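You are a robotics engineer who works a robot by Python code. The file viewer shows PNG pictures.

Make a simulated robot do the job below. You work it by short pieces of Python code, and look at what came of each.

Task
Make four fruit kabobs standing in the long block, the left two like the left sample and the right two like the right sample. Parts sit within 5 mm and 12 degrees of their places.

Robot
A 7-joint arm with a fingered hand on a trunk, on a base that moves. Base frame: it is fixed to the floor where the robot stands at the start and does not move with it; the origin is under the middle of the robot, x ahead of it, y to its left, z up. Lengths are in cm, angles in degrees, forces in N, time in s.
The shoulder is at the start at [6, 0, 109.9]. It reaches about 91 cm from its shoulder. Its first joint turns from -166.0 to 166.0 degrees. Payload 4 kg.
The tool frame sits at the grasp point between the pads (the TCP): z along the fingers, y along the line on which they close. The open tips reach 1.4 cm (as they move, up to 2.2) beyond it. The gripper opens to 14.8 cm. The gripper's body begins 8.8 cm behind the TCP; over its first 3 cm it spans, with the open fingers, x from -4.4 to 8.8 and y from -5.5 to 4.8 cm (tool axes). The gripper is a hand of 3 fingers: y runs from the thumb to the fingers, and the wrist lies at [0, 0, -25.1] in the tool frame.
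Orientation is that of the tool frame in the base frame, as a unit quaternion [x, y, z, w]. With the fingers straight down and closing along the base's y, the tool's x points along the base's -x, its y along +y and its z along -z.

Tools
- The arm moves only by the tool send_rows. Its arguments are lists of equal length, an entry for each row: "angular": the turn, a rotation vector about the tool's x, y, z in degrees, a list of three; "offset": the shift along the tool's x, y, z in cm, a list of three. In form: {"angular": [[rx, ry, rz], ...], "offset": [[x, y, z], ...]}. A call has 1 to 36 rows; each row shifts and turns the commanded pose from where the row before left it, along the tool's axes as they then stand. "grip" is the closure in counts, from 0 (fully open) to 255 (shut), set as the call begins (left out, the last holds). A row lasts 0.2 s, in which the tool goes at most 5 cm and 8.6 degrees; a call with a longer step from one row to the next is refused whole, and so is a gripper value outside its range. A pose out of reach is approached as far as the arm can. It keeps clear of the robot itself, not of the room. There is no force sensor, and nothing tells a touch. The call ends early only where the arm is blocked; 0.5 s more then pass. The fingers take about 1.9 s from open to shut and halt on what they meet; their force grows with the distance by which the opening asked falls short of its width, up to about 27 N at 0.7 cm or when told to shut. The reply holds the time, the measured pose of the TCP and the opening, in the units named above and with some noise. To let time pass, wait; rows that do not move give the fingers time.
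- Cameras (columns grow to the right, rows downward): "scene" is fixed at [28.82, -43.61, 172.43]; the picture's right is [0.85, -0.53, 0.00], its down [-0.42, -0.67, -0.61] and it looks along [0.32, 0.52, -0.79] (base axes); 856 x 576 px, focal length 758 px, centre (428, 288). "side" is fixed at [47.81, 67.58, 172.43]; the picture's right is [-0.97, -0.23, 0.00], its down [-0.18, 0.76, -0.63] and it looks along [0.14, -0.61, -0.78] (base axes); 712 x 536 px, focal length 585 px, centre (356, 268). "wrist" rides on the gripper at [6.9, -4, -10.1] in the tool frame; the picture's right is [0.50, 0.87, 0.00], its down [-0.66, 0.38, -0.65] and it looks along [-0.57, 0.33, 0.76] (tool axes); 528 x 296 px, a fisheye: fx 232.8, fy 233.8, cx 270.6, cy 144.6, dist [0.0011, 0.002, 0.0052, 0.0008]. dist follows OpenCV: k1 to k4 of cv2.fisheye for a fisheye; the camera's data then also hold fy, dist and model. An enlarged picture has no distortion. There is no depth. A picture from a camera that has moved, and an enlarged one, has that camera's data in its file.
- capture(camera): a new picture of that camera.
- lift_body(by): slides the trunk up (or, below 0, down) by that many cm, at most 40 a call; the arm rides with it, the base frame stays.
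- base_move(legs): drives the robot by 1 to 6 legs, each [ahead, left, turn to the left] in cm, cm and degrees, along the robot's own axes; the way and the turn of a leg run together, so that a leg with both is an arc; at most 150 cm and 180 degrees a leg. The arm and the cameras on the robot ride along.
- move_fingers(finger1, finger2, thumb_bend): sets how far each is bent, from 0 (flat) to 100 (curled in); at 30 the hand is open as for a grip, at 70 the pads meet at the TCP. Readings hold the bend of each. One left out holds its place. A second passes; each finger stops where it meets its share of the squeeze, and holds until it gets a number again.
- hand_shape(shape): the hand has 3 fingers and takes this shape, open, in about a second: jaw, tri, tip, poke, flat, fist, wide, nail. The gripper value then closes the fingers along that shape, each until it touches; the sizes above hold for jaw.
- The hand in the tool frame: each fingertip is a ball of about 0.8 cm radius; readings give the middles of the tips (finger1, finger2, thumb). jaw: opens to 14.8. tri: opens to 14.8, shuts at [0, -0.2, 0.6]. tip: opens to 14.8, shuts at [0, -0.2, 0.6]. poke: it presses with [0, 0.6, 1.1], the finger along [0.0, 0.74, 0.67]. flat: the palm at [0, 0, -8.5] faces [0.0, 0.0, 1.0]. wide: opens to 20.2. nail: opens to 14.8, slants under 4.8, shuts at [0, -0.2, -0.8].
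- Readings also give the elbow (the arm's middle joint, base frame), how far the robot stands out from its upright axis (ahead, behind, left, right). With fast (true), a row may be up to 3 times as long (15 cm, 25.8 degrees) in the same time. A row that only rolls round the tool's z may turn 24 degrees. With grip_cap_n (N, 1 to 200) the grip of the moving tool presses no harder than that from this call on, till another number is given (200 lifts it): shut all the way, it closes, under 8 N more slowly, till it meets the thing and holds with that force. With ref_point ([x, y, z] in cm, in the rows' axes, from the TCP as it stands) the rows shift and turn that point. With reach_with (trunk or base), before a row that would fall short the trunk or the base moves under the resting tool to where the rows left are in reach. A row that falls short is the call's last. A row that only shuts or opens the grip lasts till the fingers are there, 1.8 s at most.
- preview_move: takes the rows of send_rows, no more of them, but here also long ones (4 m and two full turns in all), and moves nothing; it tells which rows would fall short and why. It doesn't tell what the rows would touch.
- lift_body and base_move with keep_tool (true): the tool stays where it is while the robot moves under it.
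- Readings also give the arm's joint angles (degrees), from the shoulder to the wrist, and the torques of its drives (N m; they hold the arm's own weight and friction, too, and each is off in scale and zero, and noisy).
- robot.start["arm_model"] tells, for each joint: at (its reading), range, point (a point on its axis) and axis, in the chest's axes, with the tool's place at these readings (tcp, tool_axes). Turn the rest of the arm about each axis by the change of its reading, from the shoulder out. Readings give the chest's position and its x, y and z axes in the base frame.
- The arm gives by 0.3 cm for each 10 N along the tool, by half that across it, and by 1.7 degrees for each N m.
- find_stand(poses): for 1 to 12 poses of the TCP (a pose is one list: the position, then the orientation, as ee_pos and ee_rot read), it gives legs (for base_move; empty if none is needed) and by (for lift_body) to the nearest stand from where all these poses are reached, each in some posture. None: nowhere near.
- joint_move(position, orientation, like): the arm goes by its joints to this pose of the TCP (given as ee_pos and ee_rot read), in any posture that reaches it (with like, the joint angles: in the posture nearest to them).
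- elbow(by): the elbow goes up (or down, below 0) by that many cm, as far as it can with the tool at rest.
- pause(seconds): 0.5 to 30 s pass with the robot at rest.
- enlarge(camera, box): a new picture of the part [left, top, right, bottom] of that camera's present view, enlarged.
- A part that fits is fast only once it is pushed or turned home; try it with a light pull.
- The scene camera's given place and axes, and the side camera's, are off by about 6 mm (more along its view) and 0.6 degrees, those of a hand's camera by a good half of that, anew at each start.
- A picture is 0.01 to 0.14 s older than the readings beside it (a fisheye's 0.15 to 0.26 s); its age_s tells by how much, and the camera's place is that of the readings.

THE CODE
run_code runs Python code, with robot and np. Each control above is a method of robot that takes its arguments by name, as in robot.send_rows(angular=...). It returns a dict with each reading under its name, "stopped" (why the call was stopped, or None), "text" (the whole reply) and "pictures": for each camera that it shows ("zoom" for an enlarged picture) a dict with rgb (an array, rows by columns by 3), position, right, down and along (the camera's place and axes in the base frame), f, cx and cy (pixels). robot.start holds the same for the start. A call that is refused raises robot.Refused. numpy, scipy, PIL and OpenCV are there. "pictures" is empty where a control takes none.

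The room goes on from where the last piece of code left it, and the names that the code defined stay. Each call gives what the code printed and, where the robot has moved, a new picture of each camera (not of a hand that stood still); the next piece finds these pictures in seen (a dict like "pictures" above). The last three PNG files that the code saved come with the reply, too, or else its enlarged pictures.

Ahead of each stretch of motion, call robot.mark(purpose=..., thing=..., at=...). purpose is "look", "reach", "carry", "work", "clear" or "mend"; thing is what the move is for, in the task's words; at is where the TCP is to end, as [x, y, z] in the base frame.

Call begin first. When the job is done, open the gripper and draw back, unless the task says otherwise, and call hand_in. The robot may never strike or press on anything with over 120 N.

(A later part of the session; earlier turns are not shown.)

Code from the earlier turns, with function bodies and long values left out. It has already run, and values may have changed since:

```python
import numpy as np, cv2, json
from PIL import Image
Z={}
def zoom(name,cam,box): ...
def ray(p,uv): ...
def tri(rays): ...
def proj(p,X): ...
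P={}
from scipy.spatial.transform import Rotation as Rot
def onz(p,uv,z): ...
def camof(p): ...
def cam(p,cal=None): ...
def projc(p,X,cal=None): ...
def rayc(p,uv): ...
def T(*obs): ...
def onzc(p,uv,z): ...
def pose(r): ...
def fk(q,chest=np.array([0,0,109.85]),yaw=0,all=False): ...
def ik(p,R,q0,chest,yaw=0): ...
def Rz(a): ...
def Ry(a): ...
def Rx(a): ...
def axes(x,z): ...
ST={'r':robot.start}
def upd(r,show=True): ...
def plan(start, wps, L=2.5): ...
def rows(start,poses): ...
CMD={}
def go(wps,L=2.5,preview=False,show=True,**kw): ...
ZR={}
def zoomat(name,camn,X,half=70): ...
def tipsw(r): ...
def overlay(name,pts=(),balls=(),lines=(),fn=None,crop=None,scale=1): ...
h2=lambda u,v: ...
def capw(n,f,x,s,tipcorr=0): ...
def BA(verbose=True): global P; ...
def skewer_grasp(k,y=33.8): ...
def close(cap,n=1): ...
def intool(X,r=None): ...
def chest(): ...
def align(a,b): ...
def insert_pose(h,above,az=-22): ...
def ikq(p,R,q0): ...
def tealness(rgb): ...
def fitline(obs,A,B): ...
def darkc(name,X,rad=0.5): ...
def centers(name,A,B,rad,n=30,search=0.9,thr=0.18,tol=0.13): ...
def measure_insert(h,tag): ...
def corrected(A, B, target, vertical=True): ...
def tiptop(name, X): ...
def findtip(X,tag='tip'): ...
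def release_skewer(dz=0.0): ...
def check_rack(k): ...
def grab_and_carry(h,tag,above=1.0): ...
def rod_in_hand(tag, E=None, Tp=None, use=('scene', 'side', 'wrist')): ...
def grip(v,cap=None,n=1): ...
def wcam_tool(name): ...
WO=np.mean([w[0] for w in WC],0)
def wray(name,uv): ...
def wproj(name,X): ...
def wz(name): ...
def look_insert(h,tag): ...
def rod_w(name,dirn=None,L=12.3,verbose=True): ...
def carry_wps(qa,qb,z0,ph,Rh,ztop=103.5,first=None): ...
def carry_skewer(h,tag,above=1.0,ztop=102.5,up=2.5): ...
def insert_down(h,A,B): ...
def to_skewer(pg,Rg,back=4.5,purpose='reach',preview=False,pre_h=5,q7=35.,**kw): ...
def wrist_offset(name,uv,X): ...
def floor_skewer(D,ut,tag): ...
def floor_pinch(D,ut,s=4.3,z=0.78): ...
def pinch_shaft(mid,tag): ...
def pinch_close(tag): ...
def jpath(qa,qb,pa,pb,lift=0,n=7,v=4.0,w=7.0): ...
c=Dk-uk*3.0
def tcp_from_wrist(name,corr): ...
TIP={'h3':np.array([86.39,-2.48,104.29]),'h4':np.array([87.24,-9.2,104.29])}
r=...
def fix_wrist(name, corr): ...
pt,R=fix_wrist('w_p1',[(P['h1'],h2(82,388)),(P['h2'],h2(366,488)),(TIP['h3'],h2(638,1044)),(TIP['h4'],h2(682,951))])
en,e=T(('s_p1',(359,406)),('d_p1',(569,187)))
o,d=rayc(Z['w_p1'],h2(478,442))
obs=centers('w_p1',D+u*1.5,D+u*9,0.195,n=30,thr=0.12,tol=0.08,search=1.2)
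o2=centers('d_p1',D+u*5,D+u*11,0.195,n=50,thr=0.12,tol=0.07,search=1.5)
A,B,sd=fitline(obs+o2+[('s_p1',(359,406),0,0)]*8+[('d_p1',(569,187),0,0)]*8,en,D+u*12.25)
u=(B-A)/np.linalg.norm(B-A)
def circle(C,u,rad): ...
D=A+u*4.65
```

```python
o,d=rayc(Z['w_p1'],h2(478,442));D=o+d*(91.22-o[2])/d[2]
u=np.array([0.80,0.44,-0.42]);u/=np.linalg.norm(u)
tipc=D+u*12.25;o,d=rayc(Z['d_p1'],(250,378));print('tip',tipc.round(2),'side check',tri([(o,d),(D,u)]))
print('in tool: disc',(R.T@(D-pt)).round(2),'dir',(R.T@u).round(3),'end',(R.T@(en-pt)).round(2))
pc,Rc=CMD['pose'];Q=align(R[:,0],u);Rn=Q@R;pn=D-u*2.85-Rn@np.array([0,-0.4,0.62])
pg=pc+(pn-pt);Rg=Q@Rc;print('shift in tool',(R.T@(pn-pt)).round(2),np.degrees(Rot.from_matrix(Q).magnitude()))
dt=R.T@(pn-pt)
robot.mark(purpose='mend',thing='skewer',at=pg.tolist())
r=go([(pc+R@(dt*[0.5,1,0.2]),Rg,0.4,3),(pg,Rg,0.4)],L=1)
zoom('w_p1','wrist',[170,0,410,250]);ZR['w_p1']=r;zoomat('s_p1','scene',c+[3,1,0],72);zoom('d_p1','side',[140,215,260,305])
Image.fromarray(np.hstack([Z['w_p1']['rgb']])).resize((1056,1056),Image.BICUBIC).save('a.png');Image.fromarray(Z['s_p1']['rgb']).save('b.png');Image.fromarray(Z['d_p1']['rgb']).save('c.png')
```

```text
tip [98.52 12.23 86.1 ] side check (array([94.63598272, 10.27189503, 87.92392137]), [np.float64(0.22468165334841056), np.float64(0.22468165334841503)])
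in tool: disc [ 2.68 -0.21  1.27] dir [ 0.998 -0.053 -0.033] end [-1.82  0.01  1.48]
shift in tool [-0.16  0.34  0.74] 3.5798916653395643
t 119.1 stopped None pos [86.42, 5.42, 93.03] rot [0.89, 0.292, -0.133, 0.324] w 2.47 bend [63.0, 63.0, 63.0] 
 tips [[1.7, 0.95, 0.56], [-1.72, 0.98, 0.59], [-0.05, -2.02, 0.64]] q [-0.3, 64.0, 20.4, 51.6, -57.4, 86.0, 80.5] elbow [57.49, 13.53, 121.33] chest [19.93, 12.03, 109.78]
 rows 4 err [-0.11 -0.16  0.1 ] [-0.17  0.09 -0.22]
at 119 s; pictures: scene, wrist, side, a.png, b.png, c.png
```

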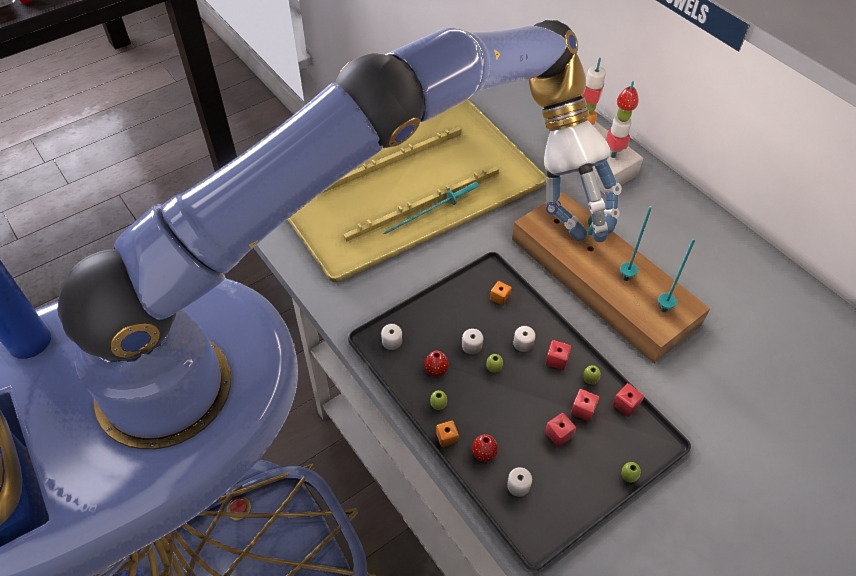

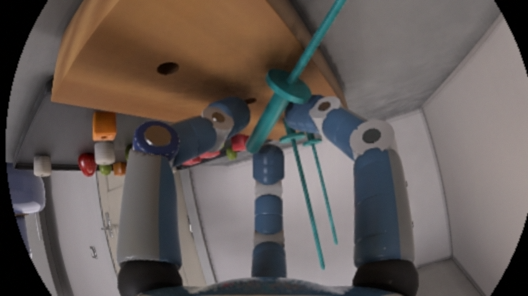

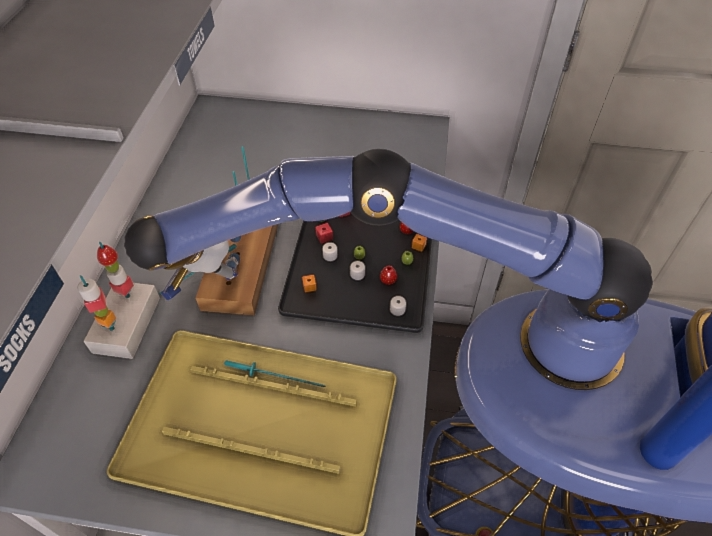

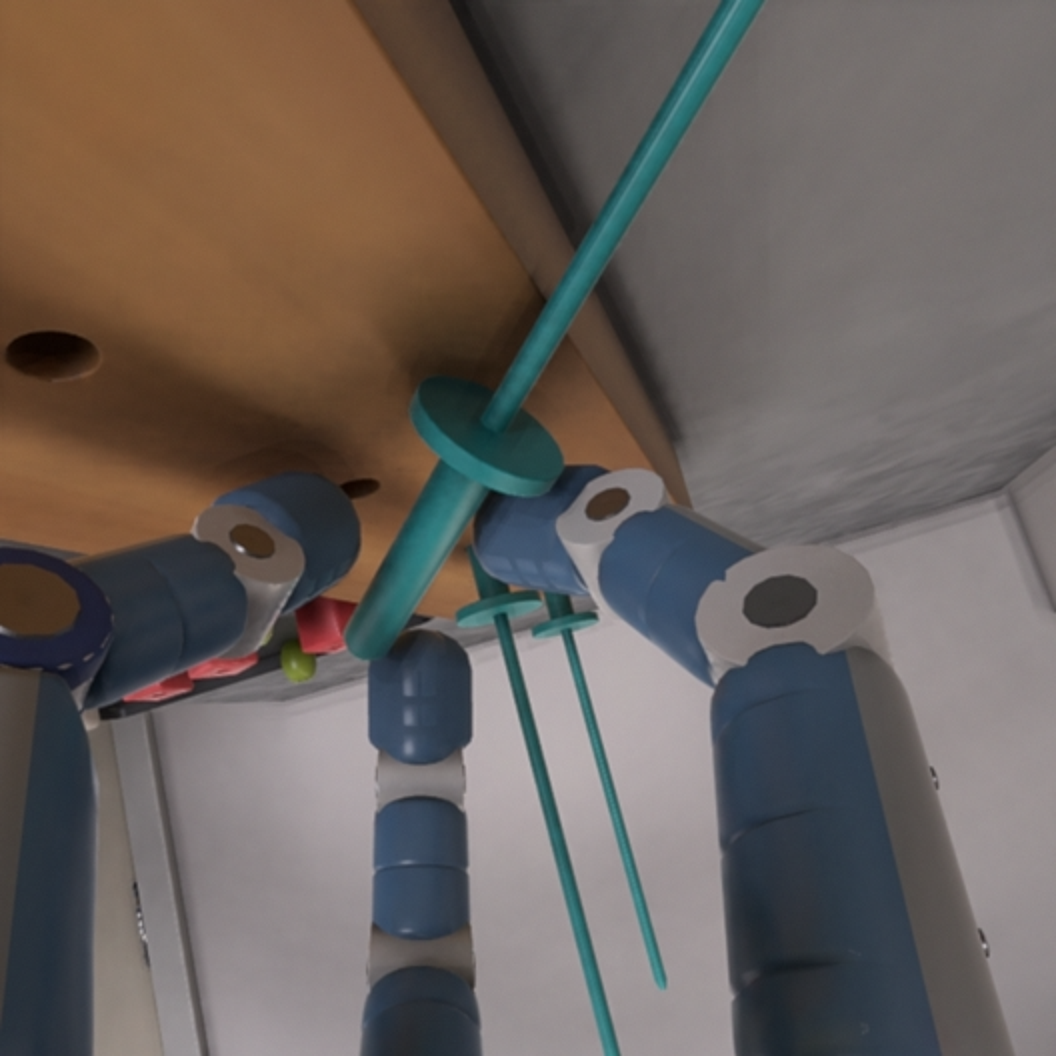

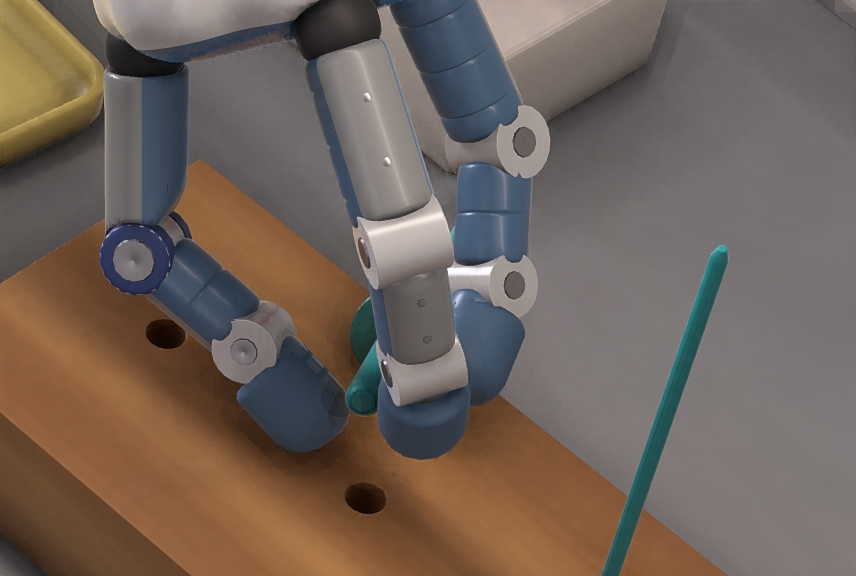

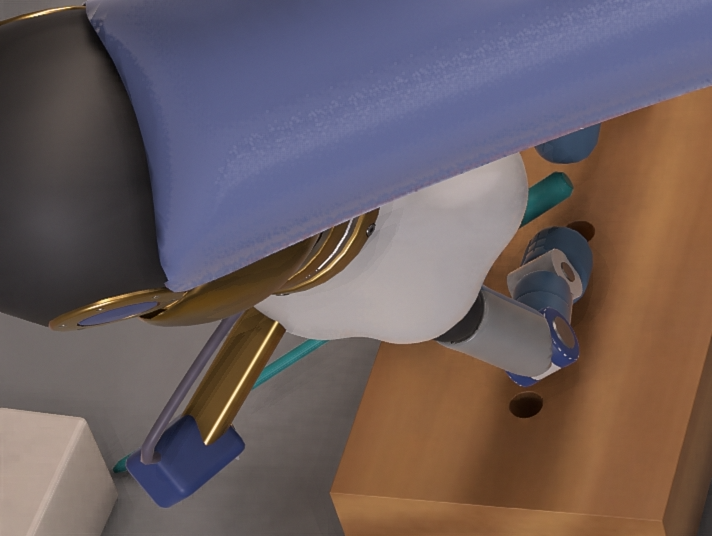

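```python
pt,R=fix_wrist('w_p1',[(P['h1'],h2(54,355)),(P['h2'],h2(358,489)),(TIP['h4'],h2(662,986)),(np.array([87.25,-9.2,91.95]),h2(565,624)),(np.array([86.4,-2.48,91.95]),h2(498,609))])
en,e=T(('s_p1',(362,400)),('d_p1',(564,183)));print('end',en.round(2),e)
o,d=rayc(Z['w_p1'],h2(486,436));D=o+d*(91.22-o[2])/d[2];tp=onzc('d_p1',(114,469),86.03)
print(D.round(2),tp.round(2),np.linalg.norm(tp-D),np.linalg.norm(tp-en))
print('in tool: end',(R.T@(en-pt)).round(2),'disc',(R.T@(D-pt)).round(2),'tip',(R.T@(tp-pt)).round(2))
```

```text
tcp by wrist [86.53  5.55 93.03] [0.04 0.03 0.02 0.03 0.02] cmd [86.53  5.58 92.93]
end [85.27  4.88 93.21] [np.float64(0.01580360045461102), np.float64(0.015803600454574195)]
[88.74  7.23 91.22] [98.11 13.49 86.03] 12.412507656411305 17.045076918745156
in tool: end [-1.36 -0.25  0.36] disc [ 3.25 -0.6   0.16] tip [15.62 -1.39 -0.47]
at 119 s; pictures: none, as the robot has not moved
```

```python
u=(tp-en)/np.linalg.norm(tp-en);pc,Rc=CMD['pose'];Q=align(R[:,0],u);Rn=Q@R;pn=D-u*2.95-Rn@np.array([0,-0.42,0.52])
pg=pc+(pn-pt);Rg=Q@Rc;print('shift in tool',(R.T@(pn-pt)).round(2))
robot.mark(purpose='mend',thing='skewer',at=pg.tolist())
r=go([(pg,Rg,0.3,2.5)],L=1)
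zoom('w_p1','wrist',[170,0,410,250]);ZR['w_p1']=r
r=grip(255,5);r=upd(robot.pause(seconds=0.7))
zoom('w_q1','wrist',[170,0,410,250]);ZR['w_q1']=r;zoomat('s_p','scene',c+[3,1,0],72);zoom('d_p1','side',[140,215,260,305])
Image.fromarray(np.hstack([Z['w_p1']['rgb'],Z['w_q1']['rgb']])).save('a.png');Image.fromarray(Z['s_p']['rgb']).save('b.png');Image.fromarray(Z['d_p1']['rgb']).save('c.png')
```

```text
shift in tool [ 0.32  0.02 -0.22]
t 120.2 stopped None pos [86.88, 5.72, 93.15] rot [0.883, 0.328, -0.122, 0.314] w 2.47 bend [63.0, 63.0, 63.0] 
 tips [[1.7, 0.95, 0.56], [-1.72, 0.98, 0.59], [-0.05, -2.02, 0.64]] q [0.6, 62.3, 21.4, 54.7, -57.6, 83.0, 77.8] elbow [57.24, 13.17, 122.36] chest [19.94, 12.04, 109.78]
 rows 3 err [ 0.08 -0.13  0.18] [-0.37 -0.05 -0.33]
t 121.3 stopped None pos [86.86, 5.71, 93.17] rot [0.883, 0.328, -0.121, 0.313] w 1.03 bend [67.0, 69.0, 66.0] 
 tips [[1.08, 0.7, 0.64], [-0.79, 0.47, 0.63], [-0.06, -1.72, 0.64]] q [0.6, 62.2, 21.4, 54.7, -57.6, 83.0, 77.8] elbow [57.16, 13.04, 122.45] chest [19.93, 12.03, 109.78]
t 122.0 stopped None pos [86.86, 5.7, 93.17] rot [0.883, 0.328, -0.121, 0.313] w 0.88 bend [70.0, 71.0, 67.0] 
 tips [[0.76, 0.51, 0.51], [-0.52, 0.5, 0.56], [0.04, -1.34, 0.6]] q [0.6, 62.2, 21.4, 54.7, -57.6, 83.0, 77.8] elbow [57.38, 13.0, 122.68] chest [19.93, 12.03, 109.78]
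at 122 s; pictures: scene, wrist, side, a.png, b.png, c.png
```

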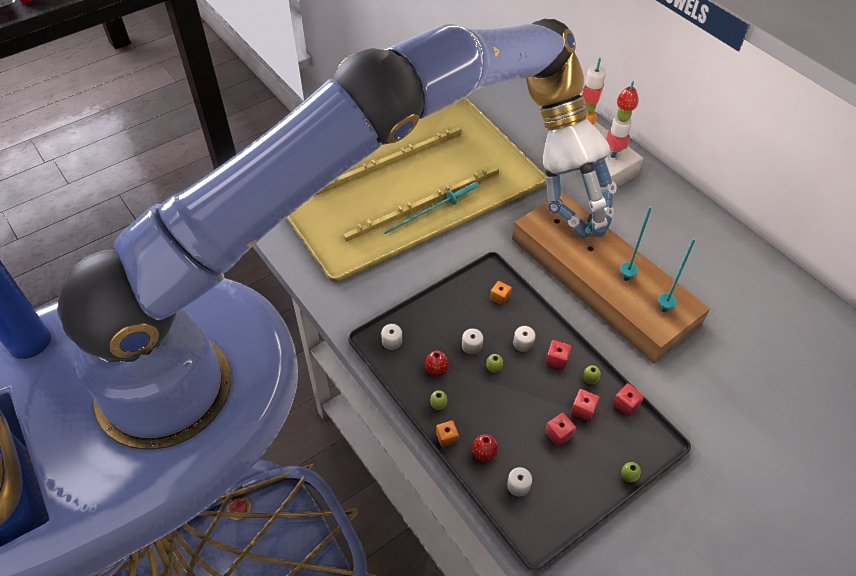

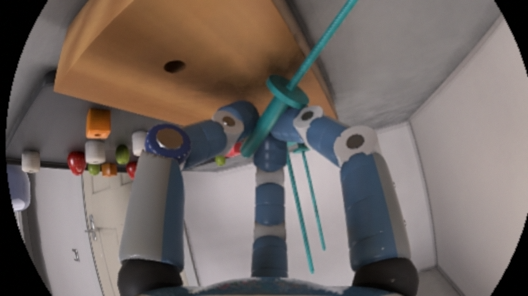

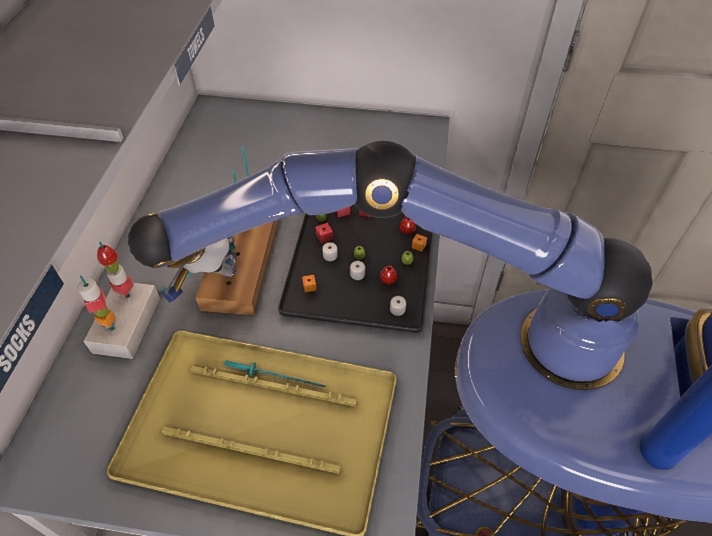

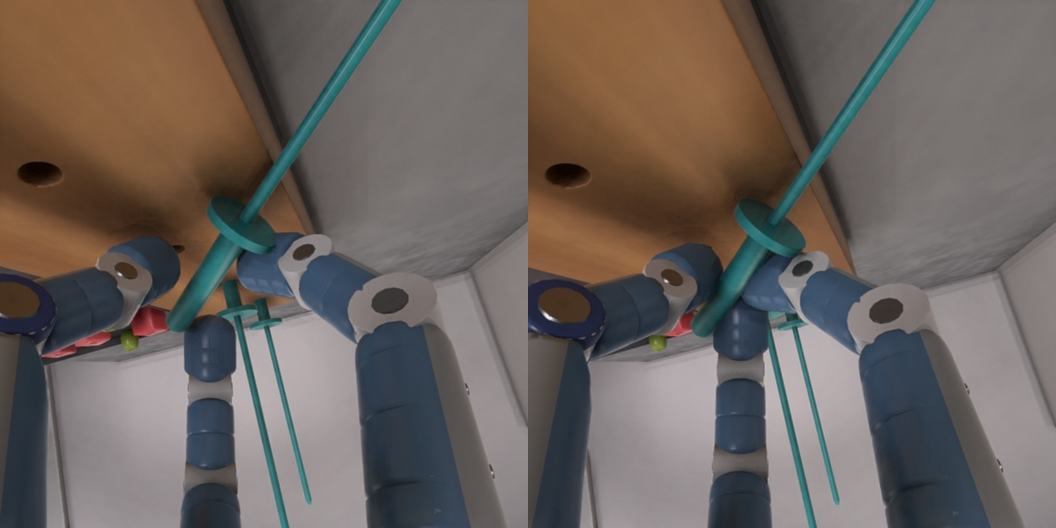

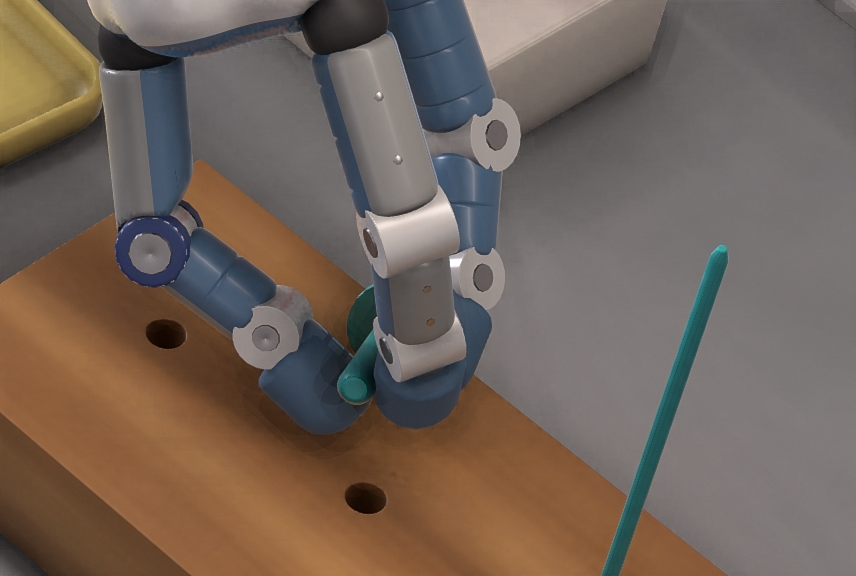

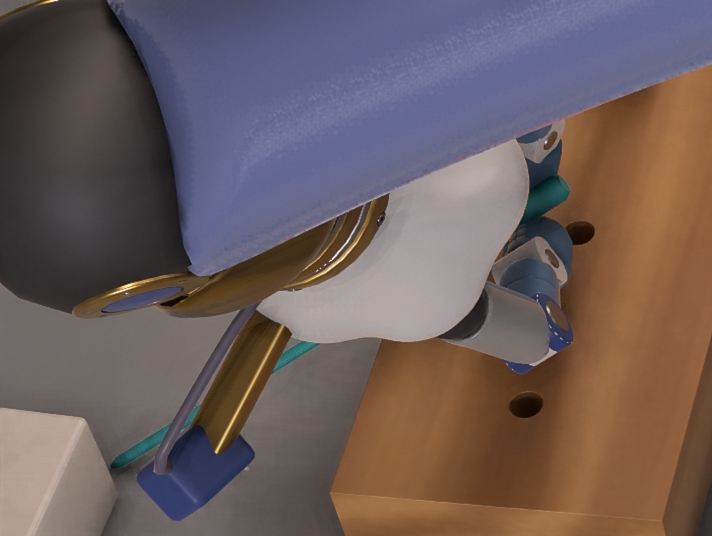

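```python
en,e=T(('s_p',(356,387)),('d_p1',(560,186)));pt=pt+(pg-pc);print('end in tool',(Rg.T@(en-pt)).round(2),e)
pc,Rc=CMD['pose'];robot.mark(purpose='mend',thing='skewer',at=(pc+[-0.5,-0.2,1.2]).tolist())
r=go([(pc+[-0.5,-0.2,1.2],Rc,0.6)],L=1.2)
zoom('w_q2','wrist',[170,0,410,250]);ZR['w_q2']=r
r=upd(robot.pause(seconds=1.0))
zoom('w_q3','wrist',[170,0,410,250]);ZR['w_q3']=r;zoomat('s_p','scene',c+[3,1,0],72);zoom('d_p1','side',[140,215,260,305])
Image.fromarray(np.hstack([Z['w_q1']['rgb'],Z['w_q2']['rgb'],Z['w_q3']['rgb']])).save('a.png');Image.fromarray(Z['s_p']['rgb']).save('b.png');Image.fromarray(Z['d_p1']['rgb']).save('c.png')
```

```text
end in tool [-1.62 -0.47  0.17] [np.float64(0.008308378386673733), np.float64(0.008308378386674165)]
t 123.3 stopped None pos [86.34, 5.52, 94.29] rot [0.883, 0.328, -0.121, 0.313] w 0.01 bend [70.0, 70.0, 70.0] 
 tips [[0.66, 0.38, 0.58], [-0.54, 0.3, 0.69], [-0.02, -0.78, 0.59]] q [1.2, 60.0, 21.4, 57.0, -57.1, 83.0, 77.8] elbow [56.59, 12.94, 123.38] chest [19.93, 12.03, 109.78]
 rows 4 err [ 0.04 -0.13  0.12] [-0.23 -0.11 -0.31]
t 124.3 stopped None pos [86.35, 5.53, 94.29] rot [0.883, 0.328, -0.121, 0.313] w 0.01 bend [70.0, 70.0, 70.0] 
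 tips [[0.66, 0.38, 0.58], [-0.54, 0.3, 0.69], [-0.02, -0.78, 0.59]] q [1.2, 60.0, 21.4, 57.0, -57.1, 83.0, 77.8] elbow [56.59, 12.94, 123.38] chest [19.93, 12.03, 109.78]
at 124 s; pictures: scene, wrist, side, a.png, b.png, c.png
```

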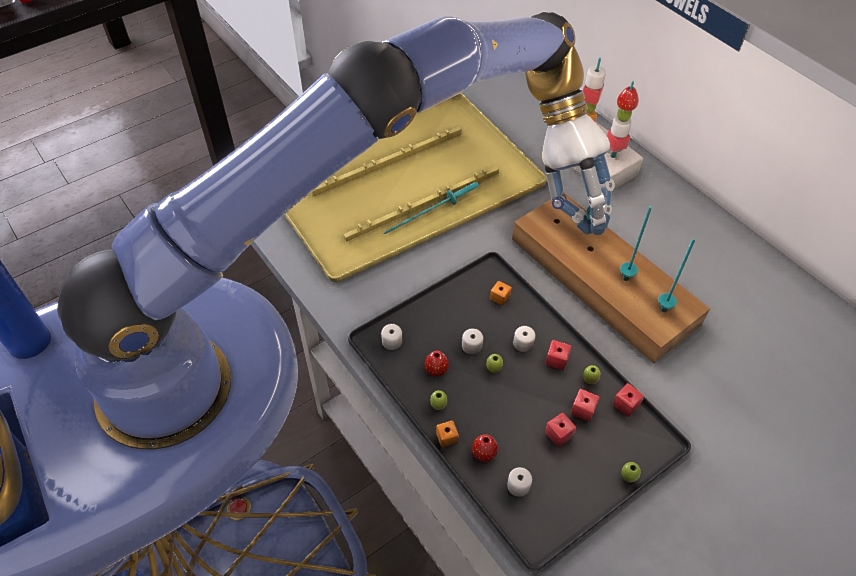

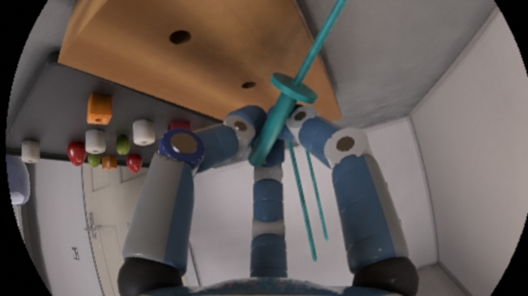

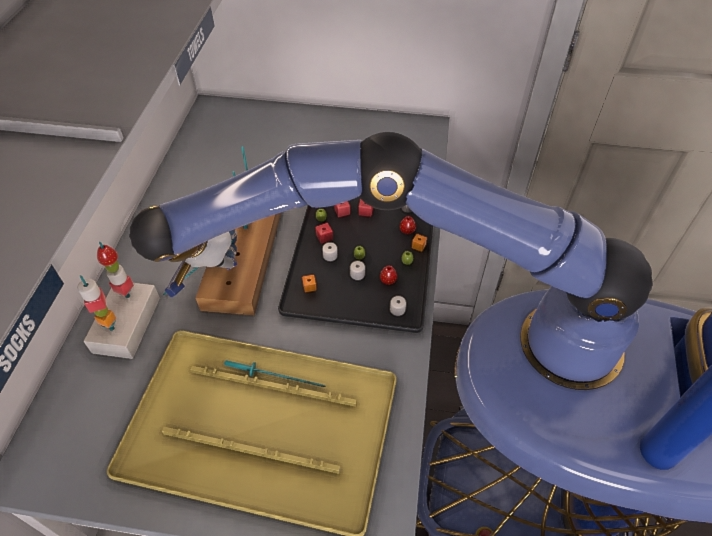

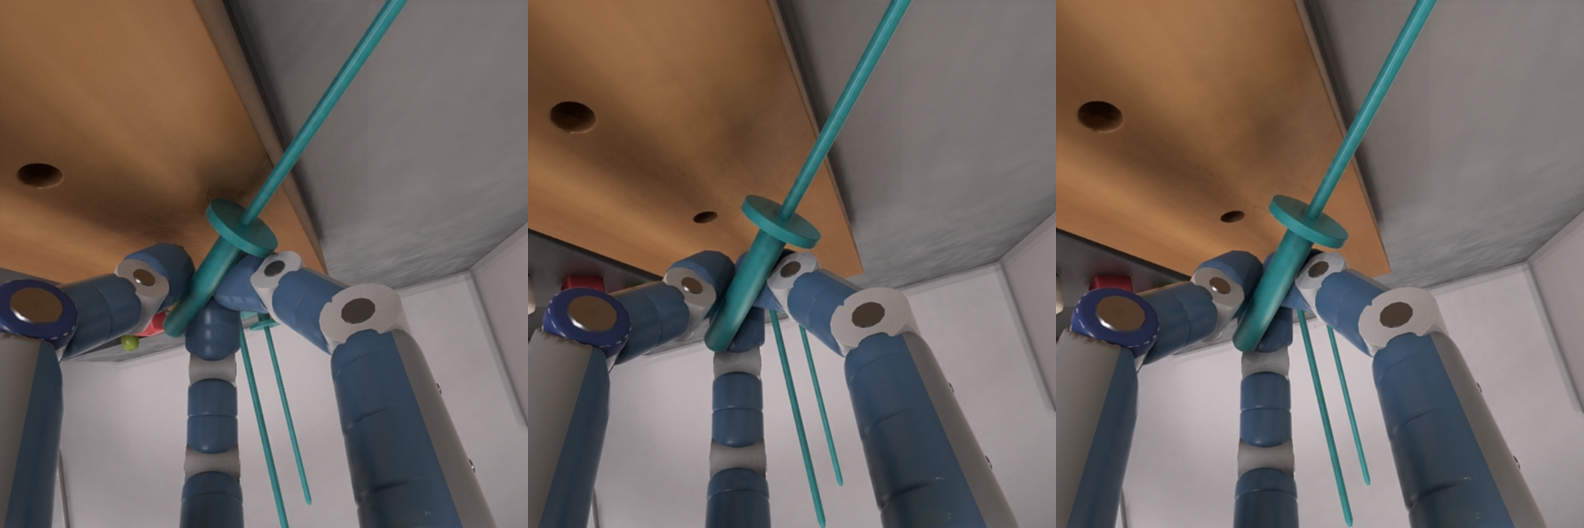

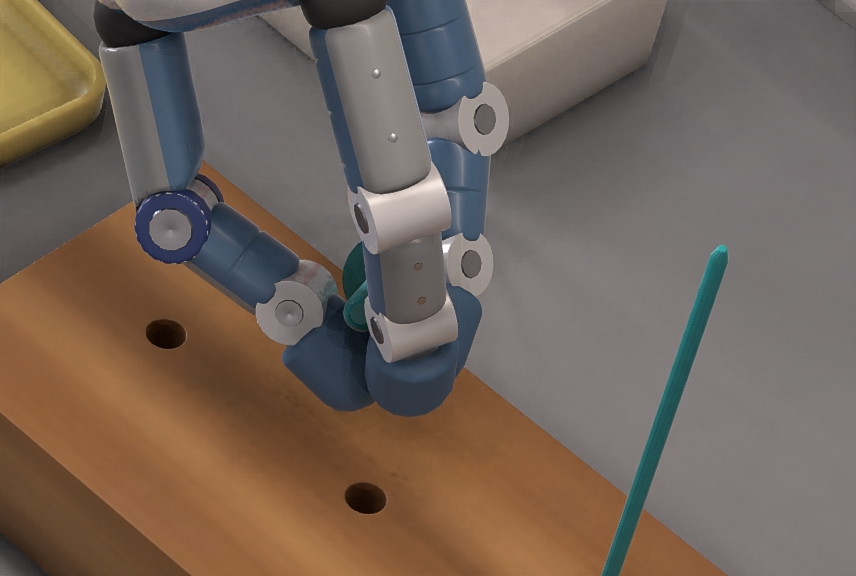

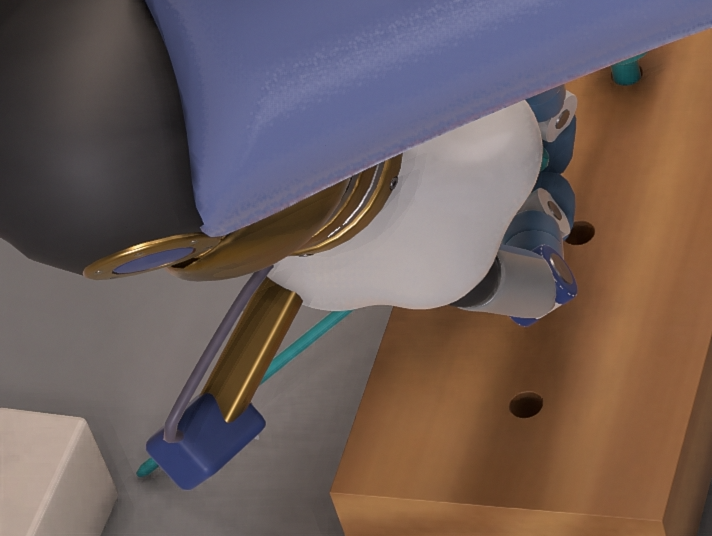

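```python
r=ST['r']
pt,R=fix_wrist('w_q3',[(P['h1'],(1100-1056,116)),(P['h2'],(1232-1056,216.5)),(TIP['h4'],(1368-1056,484)),(TIP['h3'],(1348-1056,525))])
tp=onzc('d_p1',(139,475),86.03);o,d=rayc(Z['w_q3'],(1308-1056,221))
from scipy.optimize import brentq
s=brentq(lambda s:np.linalg.norm(o+d*s-tp)-12.3,9,14);D=o+d*s;u=(tp-D)/12.3
print('tip',tp.round(2),'disc',D.round(2),s,'dir',u.round(3),'end',(D-u*4.7).round(2))
print('in tool: end',(R.T@(D-u*4.7-pt)).round(2),'disc',(R.T@(D-pt)).round(2),'dir',(R.T@u).round(3))
print(T(('s_p',(357,313)),('d_p1',(543,160))))
print('block far edge x at y=7.5:',np.interp(7.5,[P['bc3'][1],P['bc2'][1]],[P['bc3'][0],P['bc2'][0]]))
```

```text
tcp by wrist [86.38  5.66 94.28] [0.03 0.02 0.02 0.05] cmd [86.3   5.65 94.17]
tip [97.26 13.53 86.03] disc [88.72  7.86 92.83] 11.092171234491621 dir [ 0.694  0.461 -0.553] end [85.46  5.69 95.43]
in tool: end [-1.16 -0.08 -0.91] disc [ 3.49 -0.45 -0.29] dir [ 0.988 -0.079  0.131]
(array([85.30153969,  5.77322559, 95.30496514]), [np.float64(0.05486743769628643), np.float64(0.05486743769632438)])
block far edge x at y=7.5: 90.15650317812057
at 124 s; pictures: none, as the robot has not moved
```

```python
hd=(tp-D)*[1,1,0];hd/=np.linalg.norm(hd);D2=tp-hd*np.sqrt(12.3**2-(91.2-tp[2])**2);D2[2]=91.2;u2=(tp-D2)/12.3
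pc,Rc=CMD['pose'];Q=align(R[:,0],u2);Rn=Q@R;pn=D2-u2*2.9-Rn@np.array([0,-0.42,0.66])
pg=pc+(pn-pt);Rg=Q@Rc;print(D2.round(2),'shift',(pn-pt).round(2),np.degrees(Rot.from_matrix(Q).magnitude()))
robot.mark(purpose='mend',thing='skewer',at=pg.tolist())
r=go([(pg,Rg,0.45,2.5)],L=1)
for g in(238,228,216): r=grip(g)
zoom('w_p1','wrist',[170,0,410,250]);ZR['w_p1']=r;zoomat('s_p1','scene',c+[3,1,0],72);zoom('d_p1','side',[140,215,260,305])
Image.fromarray(np.hstack([Z['w_p1']['rgb']])).resize((1056,1056),Image.BICUBIC).save('a.png');Image.fromarray(Z['s_p1']['rgb']).save('b.png');Image.fromarray(Z['d_p1']['rgb']).save('c.png')
```

```text
[87.96  7.35 91.2 ] shift [-0.33  0.41 -1.15] 0.11081828652294103
t 125.4 stopped None pos [86.02, 5.86, 93.02] rot [0.883, 0.328, -0.122, 0.314] w 0.01 bend [70.0, 70.0, 70.0] 
 tips [[0.66, 0.38, 0.58], [-0.54, 0.3, 0.69], [-0.02, -0.78, 0.59]] q [0.8, 60.5, 21.1, 58.3, -57.2, 81.9, 79.4] elbow [57.02, 12.98, 123.5] chest [19.93, 12.04, 109.78]
 rows 4 err [ 0.05 -0.2   0.  ] [-0.3  -0.1  -0.26]
t 126.3 stopped None pos [86.04, 5.87, 92.99] rot [0.883, 0.328, -0.121, 0.313] w 0.98 bend [68.0, 67.0, 67.0] 
 tips [[1.14, 0.56, 0.61], [-1.11, 0.65, 0.51], [0.01, -1.34, 0.64]] q [0.8, 60.5, 21.1, 58.2, -57.2, 81.9, 79.4] elbow [57.02, 12.98, 123.5] chest [19.93, 12.03, 109.78]
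t 127.1 stopped None pos [86.04, 5.87, 93.0] rot [0.883, 0.328, -0.121, 0.313] w 1.5 bend [66.0, 66.0, 66.0] 
 tips [[1.27, 0.86, 0.62], [-1.28, 0.84, 0.7], [0.11, -1.63, 0.62]] q [0.8, 60.5, 21.1, 58.2, -57.2, 81.9, 79.3] elbow [57.02, 12.98, 123.5] chest [19.93, 12.03, 109.78]
t 127.7 stopped None pos [86.04, 5.87, 93.0] rot [0.883, 0.328, -0.121, 0.313] w 2.18 bend [64.0, 64.0, 64.0] 
 tips [[1.57, 1.01, 0.6], [-1.63, 1.05, 0.65], [0.0, -1.85, 0.62]] q [0.8, 60.5, 21.1, 58.2, -57.2, 81.9, 79.3] elbow [57.02, 12.98, 123.5] chest [19.93, 12.03, 109.78]
at 128 s; pictures: scene, wrist, side, a.png, b.png, c.png
```

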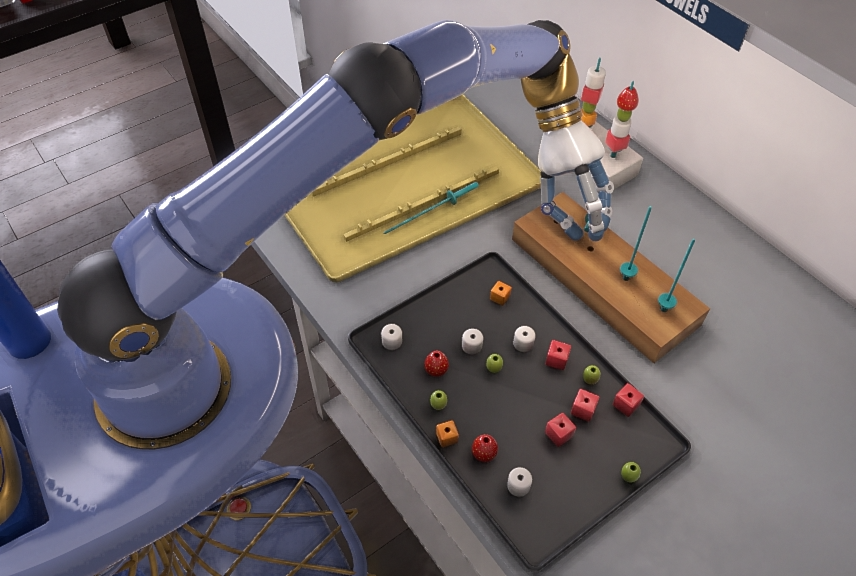

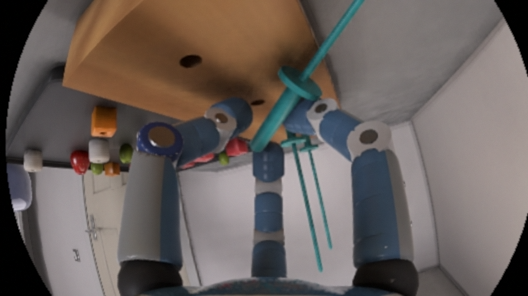

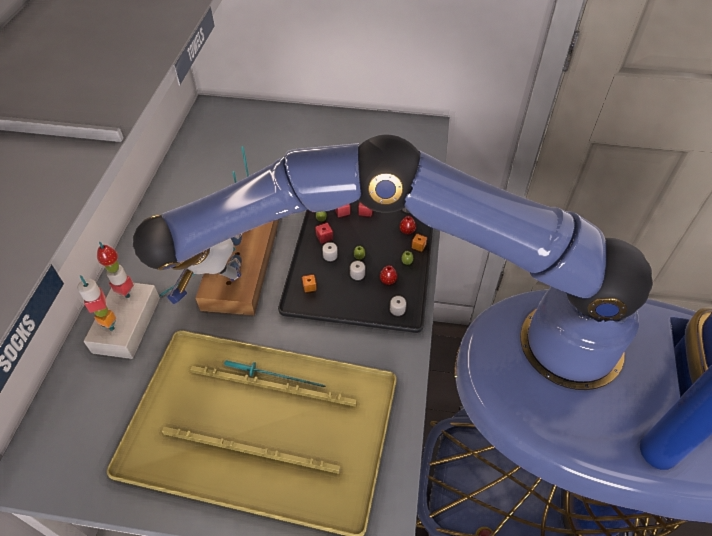

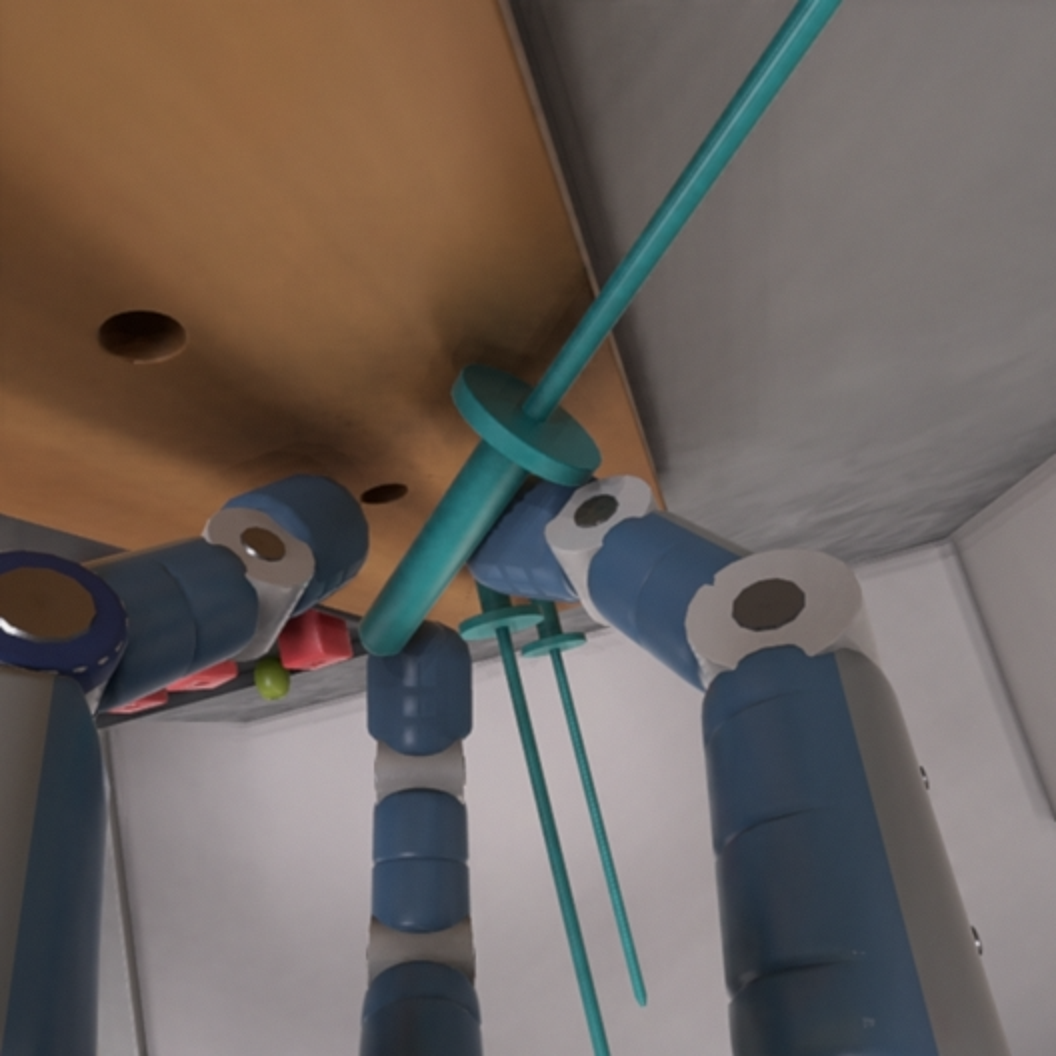

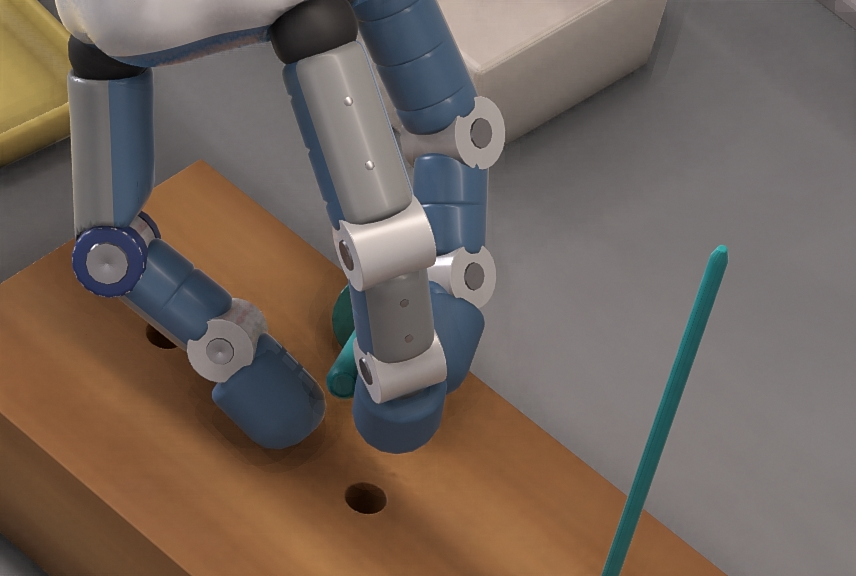

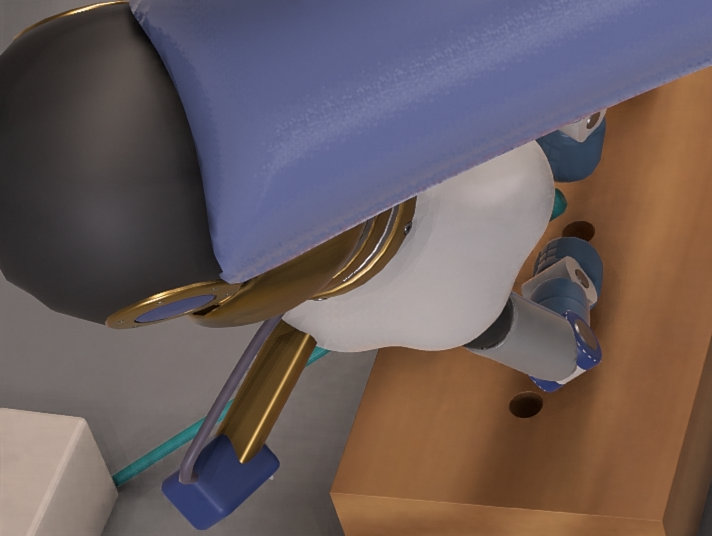

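```python
pt,R=fix_wrist('w_p1',[(P['h1'],h2(142,336)),(P['h2'],h2(384,494)),(TIP['h4'],h2(643,1002)),(np.array([87.25,-9.2,91.95]),h2(553,645)),(np.array([86.4,-2.48,91.95]),h2(502,623))])
en,e=T(('s_p1',(341,383)),('d_p1',(561,202)));print('end',en.round(2),e)
o,d=rayc(Z['w_p1'],h2(526,424))
for z in(91.2,91.5,91.8):
    D=o+d*(z-o[2])/d[2];u=(D-en)/np.linalg.norm(D-en);print(z,D.round(2),np.linalg.norm(D-en).round(2),'tip',(D+u*12.3).round(2),'disc in tool',(R.T@(D-pt)).round(2),'depth',((D-o)@cam(Z['w_p1'])[1][:,2]).round(2))
print('end in tool',(R.T@(en-pt)).round(2));print('tip line at table',onzc('d_p1',(116,483),86.1),onzc('d_p1',(116,483),86.6))
def disc_fit(name,uv):
    p=Z[name];t1,t2=tealness(p['rgb']);m=((t1>0.14)&(t2<0.06)).astype(np.uint8)
    big=cv2.morphologyEx(m,cv2.MORPH_OPEN,cv2.getStructuringElement(cv2.MORPH_ELLIPSE,(5,5)))
    ys,xs=np.nonzero(big);pts=np.stack([xs,ys],1).astype(float);pts=pts[np.linalg.norm(pts-uv,axis=1)<50]
    best=0
    hull=cv2.convexHull(pts.astype(np.float32))[:,0]
    nn=np.array([0.83,0.56]);t=pts@nn;a=pts[t>t.max()-1].mean(0);b=pts[t<t.min()+1].mean(0)
    return np.degrees(np.arccos(wray(name,a)@wray(name,b)))
ang=disc_fit('w_p1',np.array(h2(526,424)));print('disc angle',ang)
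for nme in('w_i1','w_n1','w_m2'):
    Xt,Xd,_=rod_w(nme,verbose=False);a_=disc_fit(nme,wproj(nme,Xd));print(nme,'dia',2*np.tan(np.radians(a_/2))*np.linalg.norm(Xd-WO))
print('dist for dia 2.6,2.7',[dd/2/np.tan(np.radians(ang/2)) for dd in(2.5,2.6,2.7)],'dist at z 91.2',(91.2-o[2])/d[2])
```

```text
tcp by wrist [86.07  6.08 93.01] [0.04 0.02 0.05 0.01 0.07] cmd [85.97  6.06 93.02]
end [85.16  5.57 93.18] [np.float64(0.030065236606538422), np.float64(0.03006523660651717)]
91.2 [88.75  7.86 91.2 ] 4.7 tip [98.16 13.87 86.02] disc in tool [ 3.68 -0.15  0.25] depth 11.11
91.5 [88.77  8.52 91.5 ] 4.96 tip [97.73 15.85 87.34] disc in tool [ 3.9  -0.38 -0.4 ] depth 10.42
91.8 [88.79  9.18 91.8 ] 5.3 tip [97.21 17.56 88.6 ] disc in tool [ 4.12 -0.62 -1.05] depth 9.72
end in tool [-1.02 -0.22  0.2 ]
tip line at table [97.77865636 14.01808519 86.1       ] [97.49214524 14.32703816 86.6       ]
disc angle 11.383280193376537
w_i1 dia 2.2972138801108497
w_n1 dia 2.2637680412247008
w_m2 dia 2.2661651427727265
dist for dia 2.6,2.7 [np.float64(12.541901219700224), np.float64(13.043577268488233), np.float64(13.545253317276243)] dist at z 91.2 11.60706734970229
at 128 s; pictures: none, as the robot has not moved
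```

```python
D=o+d*(91.22-o[2])/d[2];u=(np.array([97.9,14.0,86.05])-en);u/=np.linalg.norm(u)
pc,Rc=CMD['pose'];Q=align(R[:,0],u);Rn=Q@R;pn=D-u*2.95-Rn@np.array([0,-0.38,0.64])
pg=pc+(pn-pt);Rg=Q@Rc;dt=R.T@(pn-pt);print('shift in tool',dt.round(2),np.degrees(Rot.from_matrix(Q).magnitude()))
robot.mark(purpose='mend',thing='skewer',at=pg.tolist())
r=go([(pc+R@(dt*[0.3,1,0.3]),Rg,0.35,2.5),(pg,Rg,0.35,2.5)],L=1)
zoom('w_p1','wrist',[170,0,410,250]);ZR['w_p1']=r;zoomat('s_p1','scene',c+[3,1,0],72);zoom('d_p1','side',[140,215,260,305])
Image.fromarray(np.hstack([Z['w_p1']['rgb']])).resize((1056,1056),Image.BICUBIC).save('a.png');Image.fromarray(Z['s_p1']['rgb']).save('b.png');Image.fromarray(Z['d_p1']['rgb']).save('c.png')
```

```text
shift in tool [ 0.75  0.21 -0.45] 0.2965249518886401
t 129.0 stopped None pos [86.8, 6.54, 93.19] rot [0.883, 0.328, -0.122, 0.314] w 2.19 bend [64.0, 64.0, 64.0] 
 tips [[1.72, 1.01, 0.65], [-1.72, 1.02, 0.54], [0.0, -1.85, 0.62]] q [-0.2, 62.1, 21.0, 54.7, -57.0, 83.3, 78.1] elbow [57.12, 13.57, 122.46] chest [19.93, 12.03, 109.78]
 rows 4 err [ 0.12 -0.05  0.04] [-0.1  -0.25 -0.09]
at 129 s; pictures: scene, wrist, side, a.png, b.png, c.png
```

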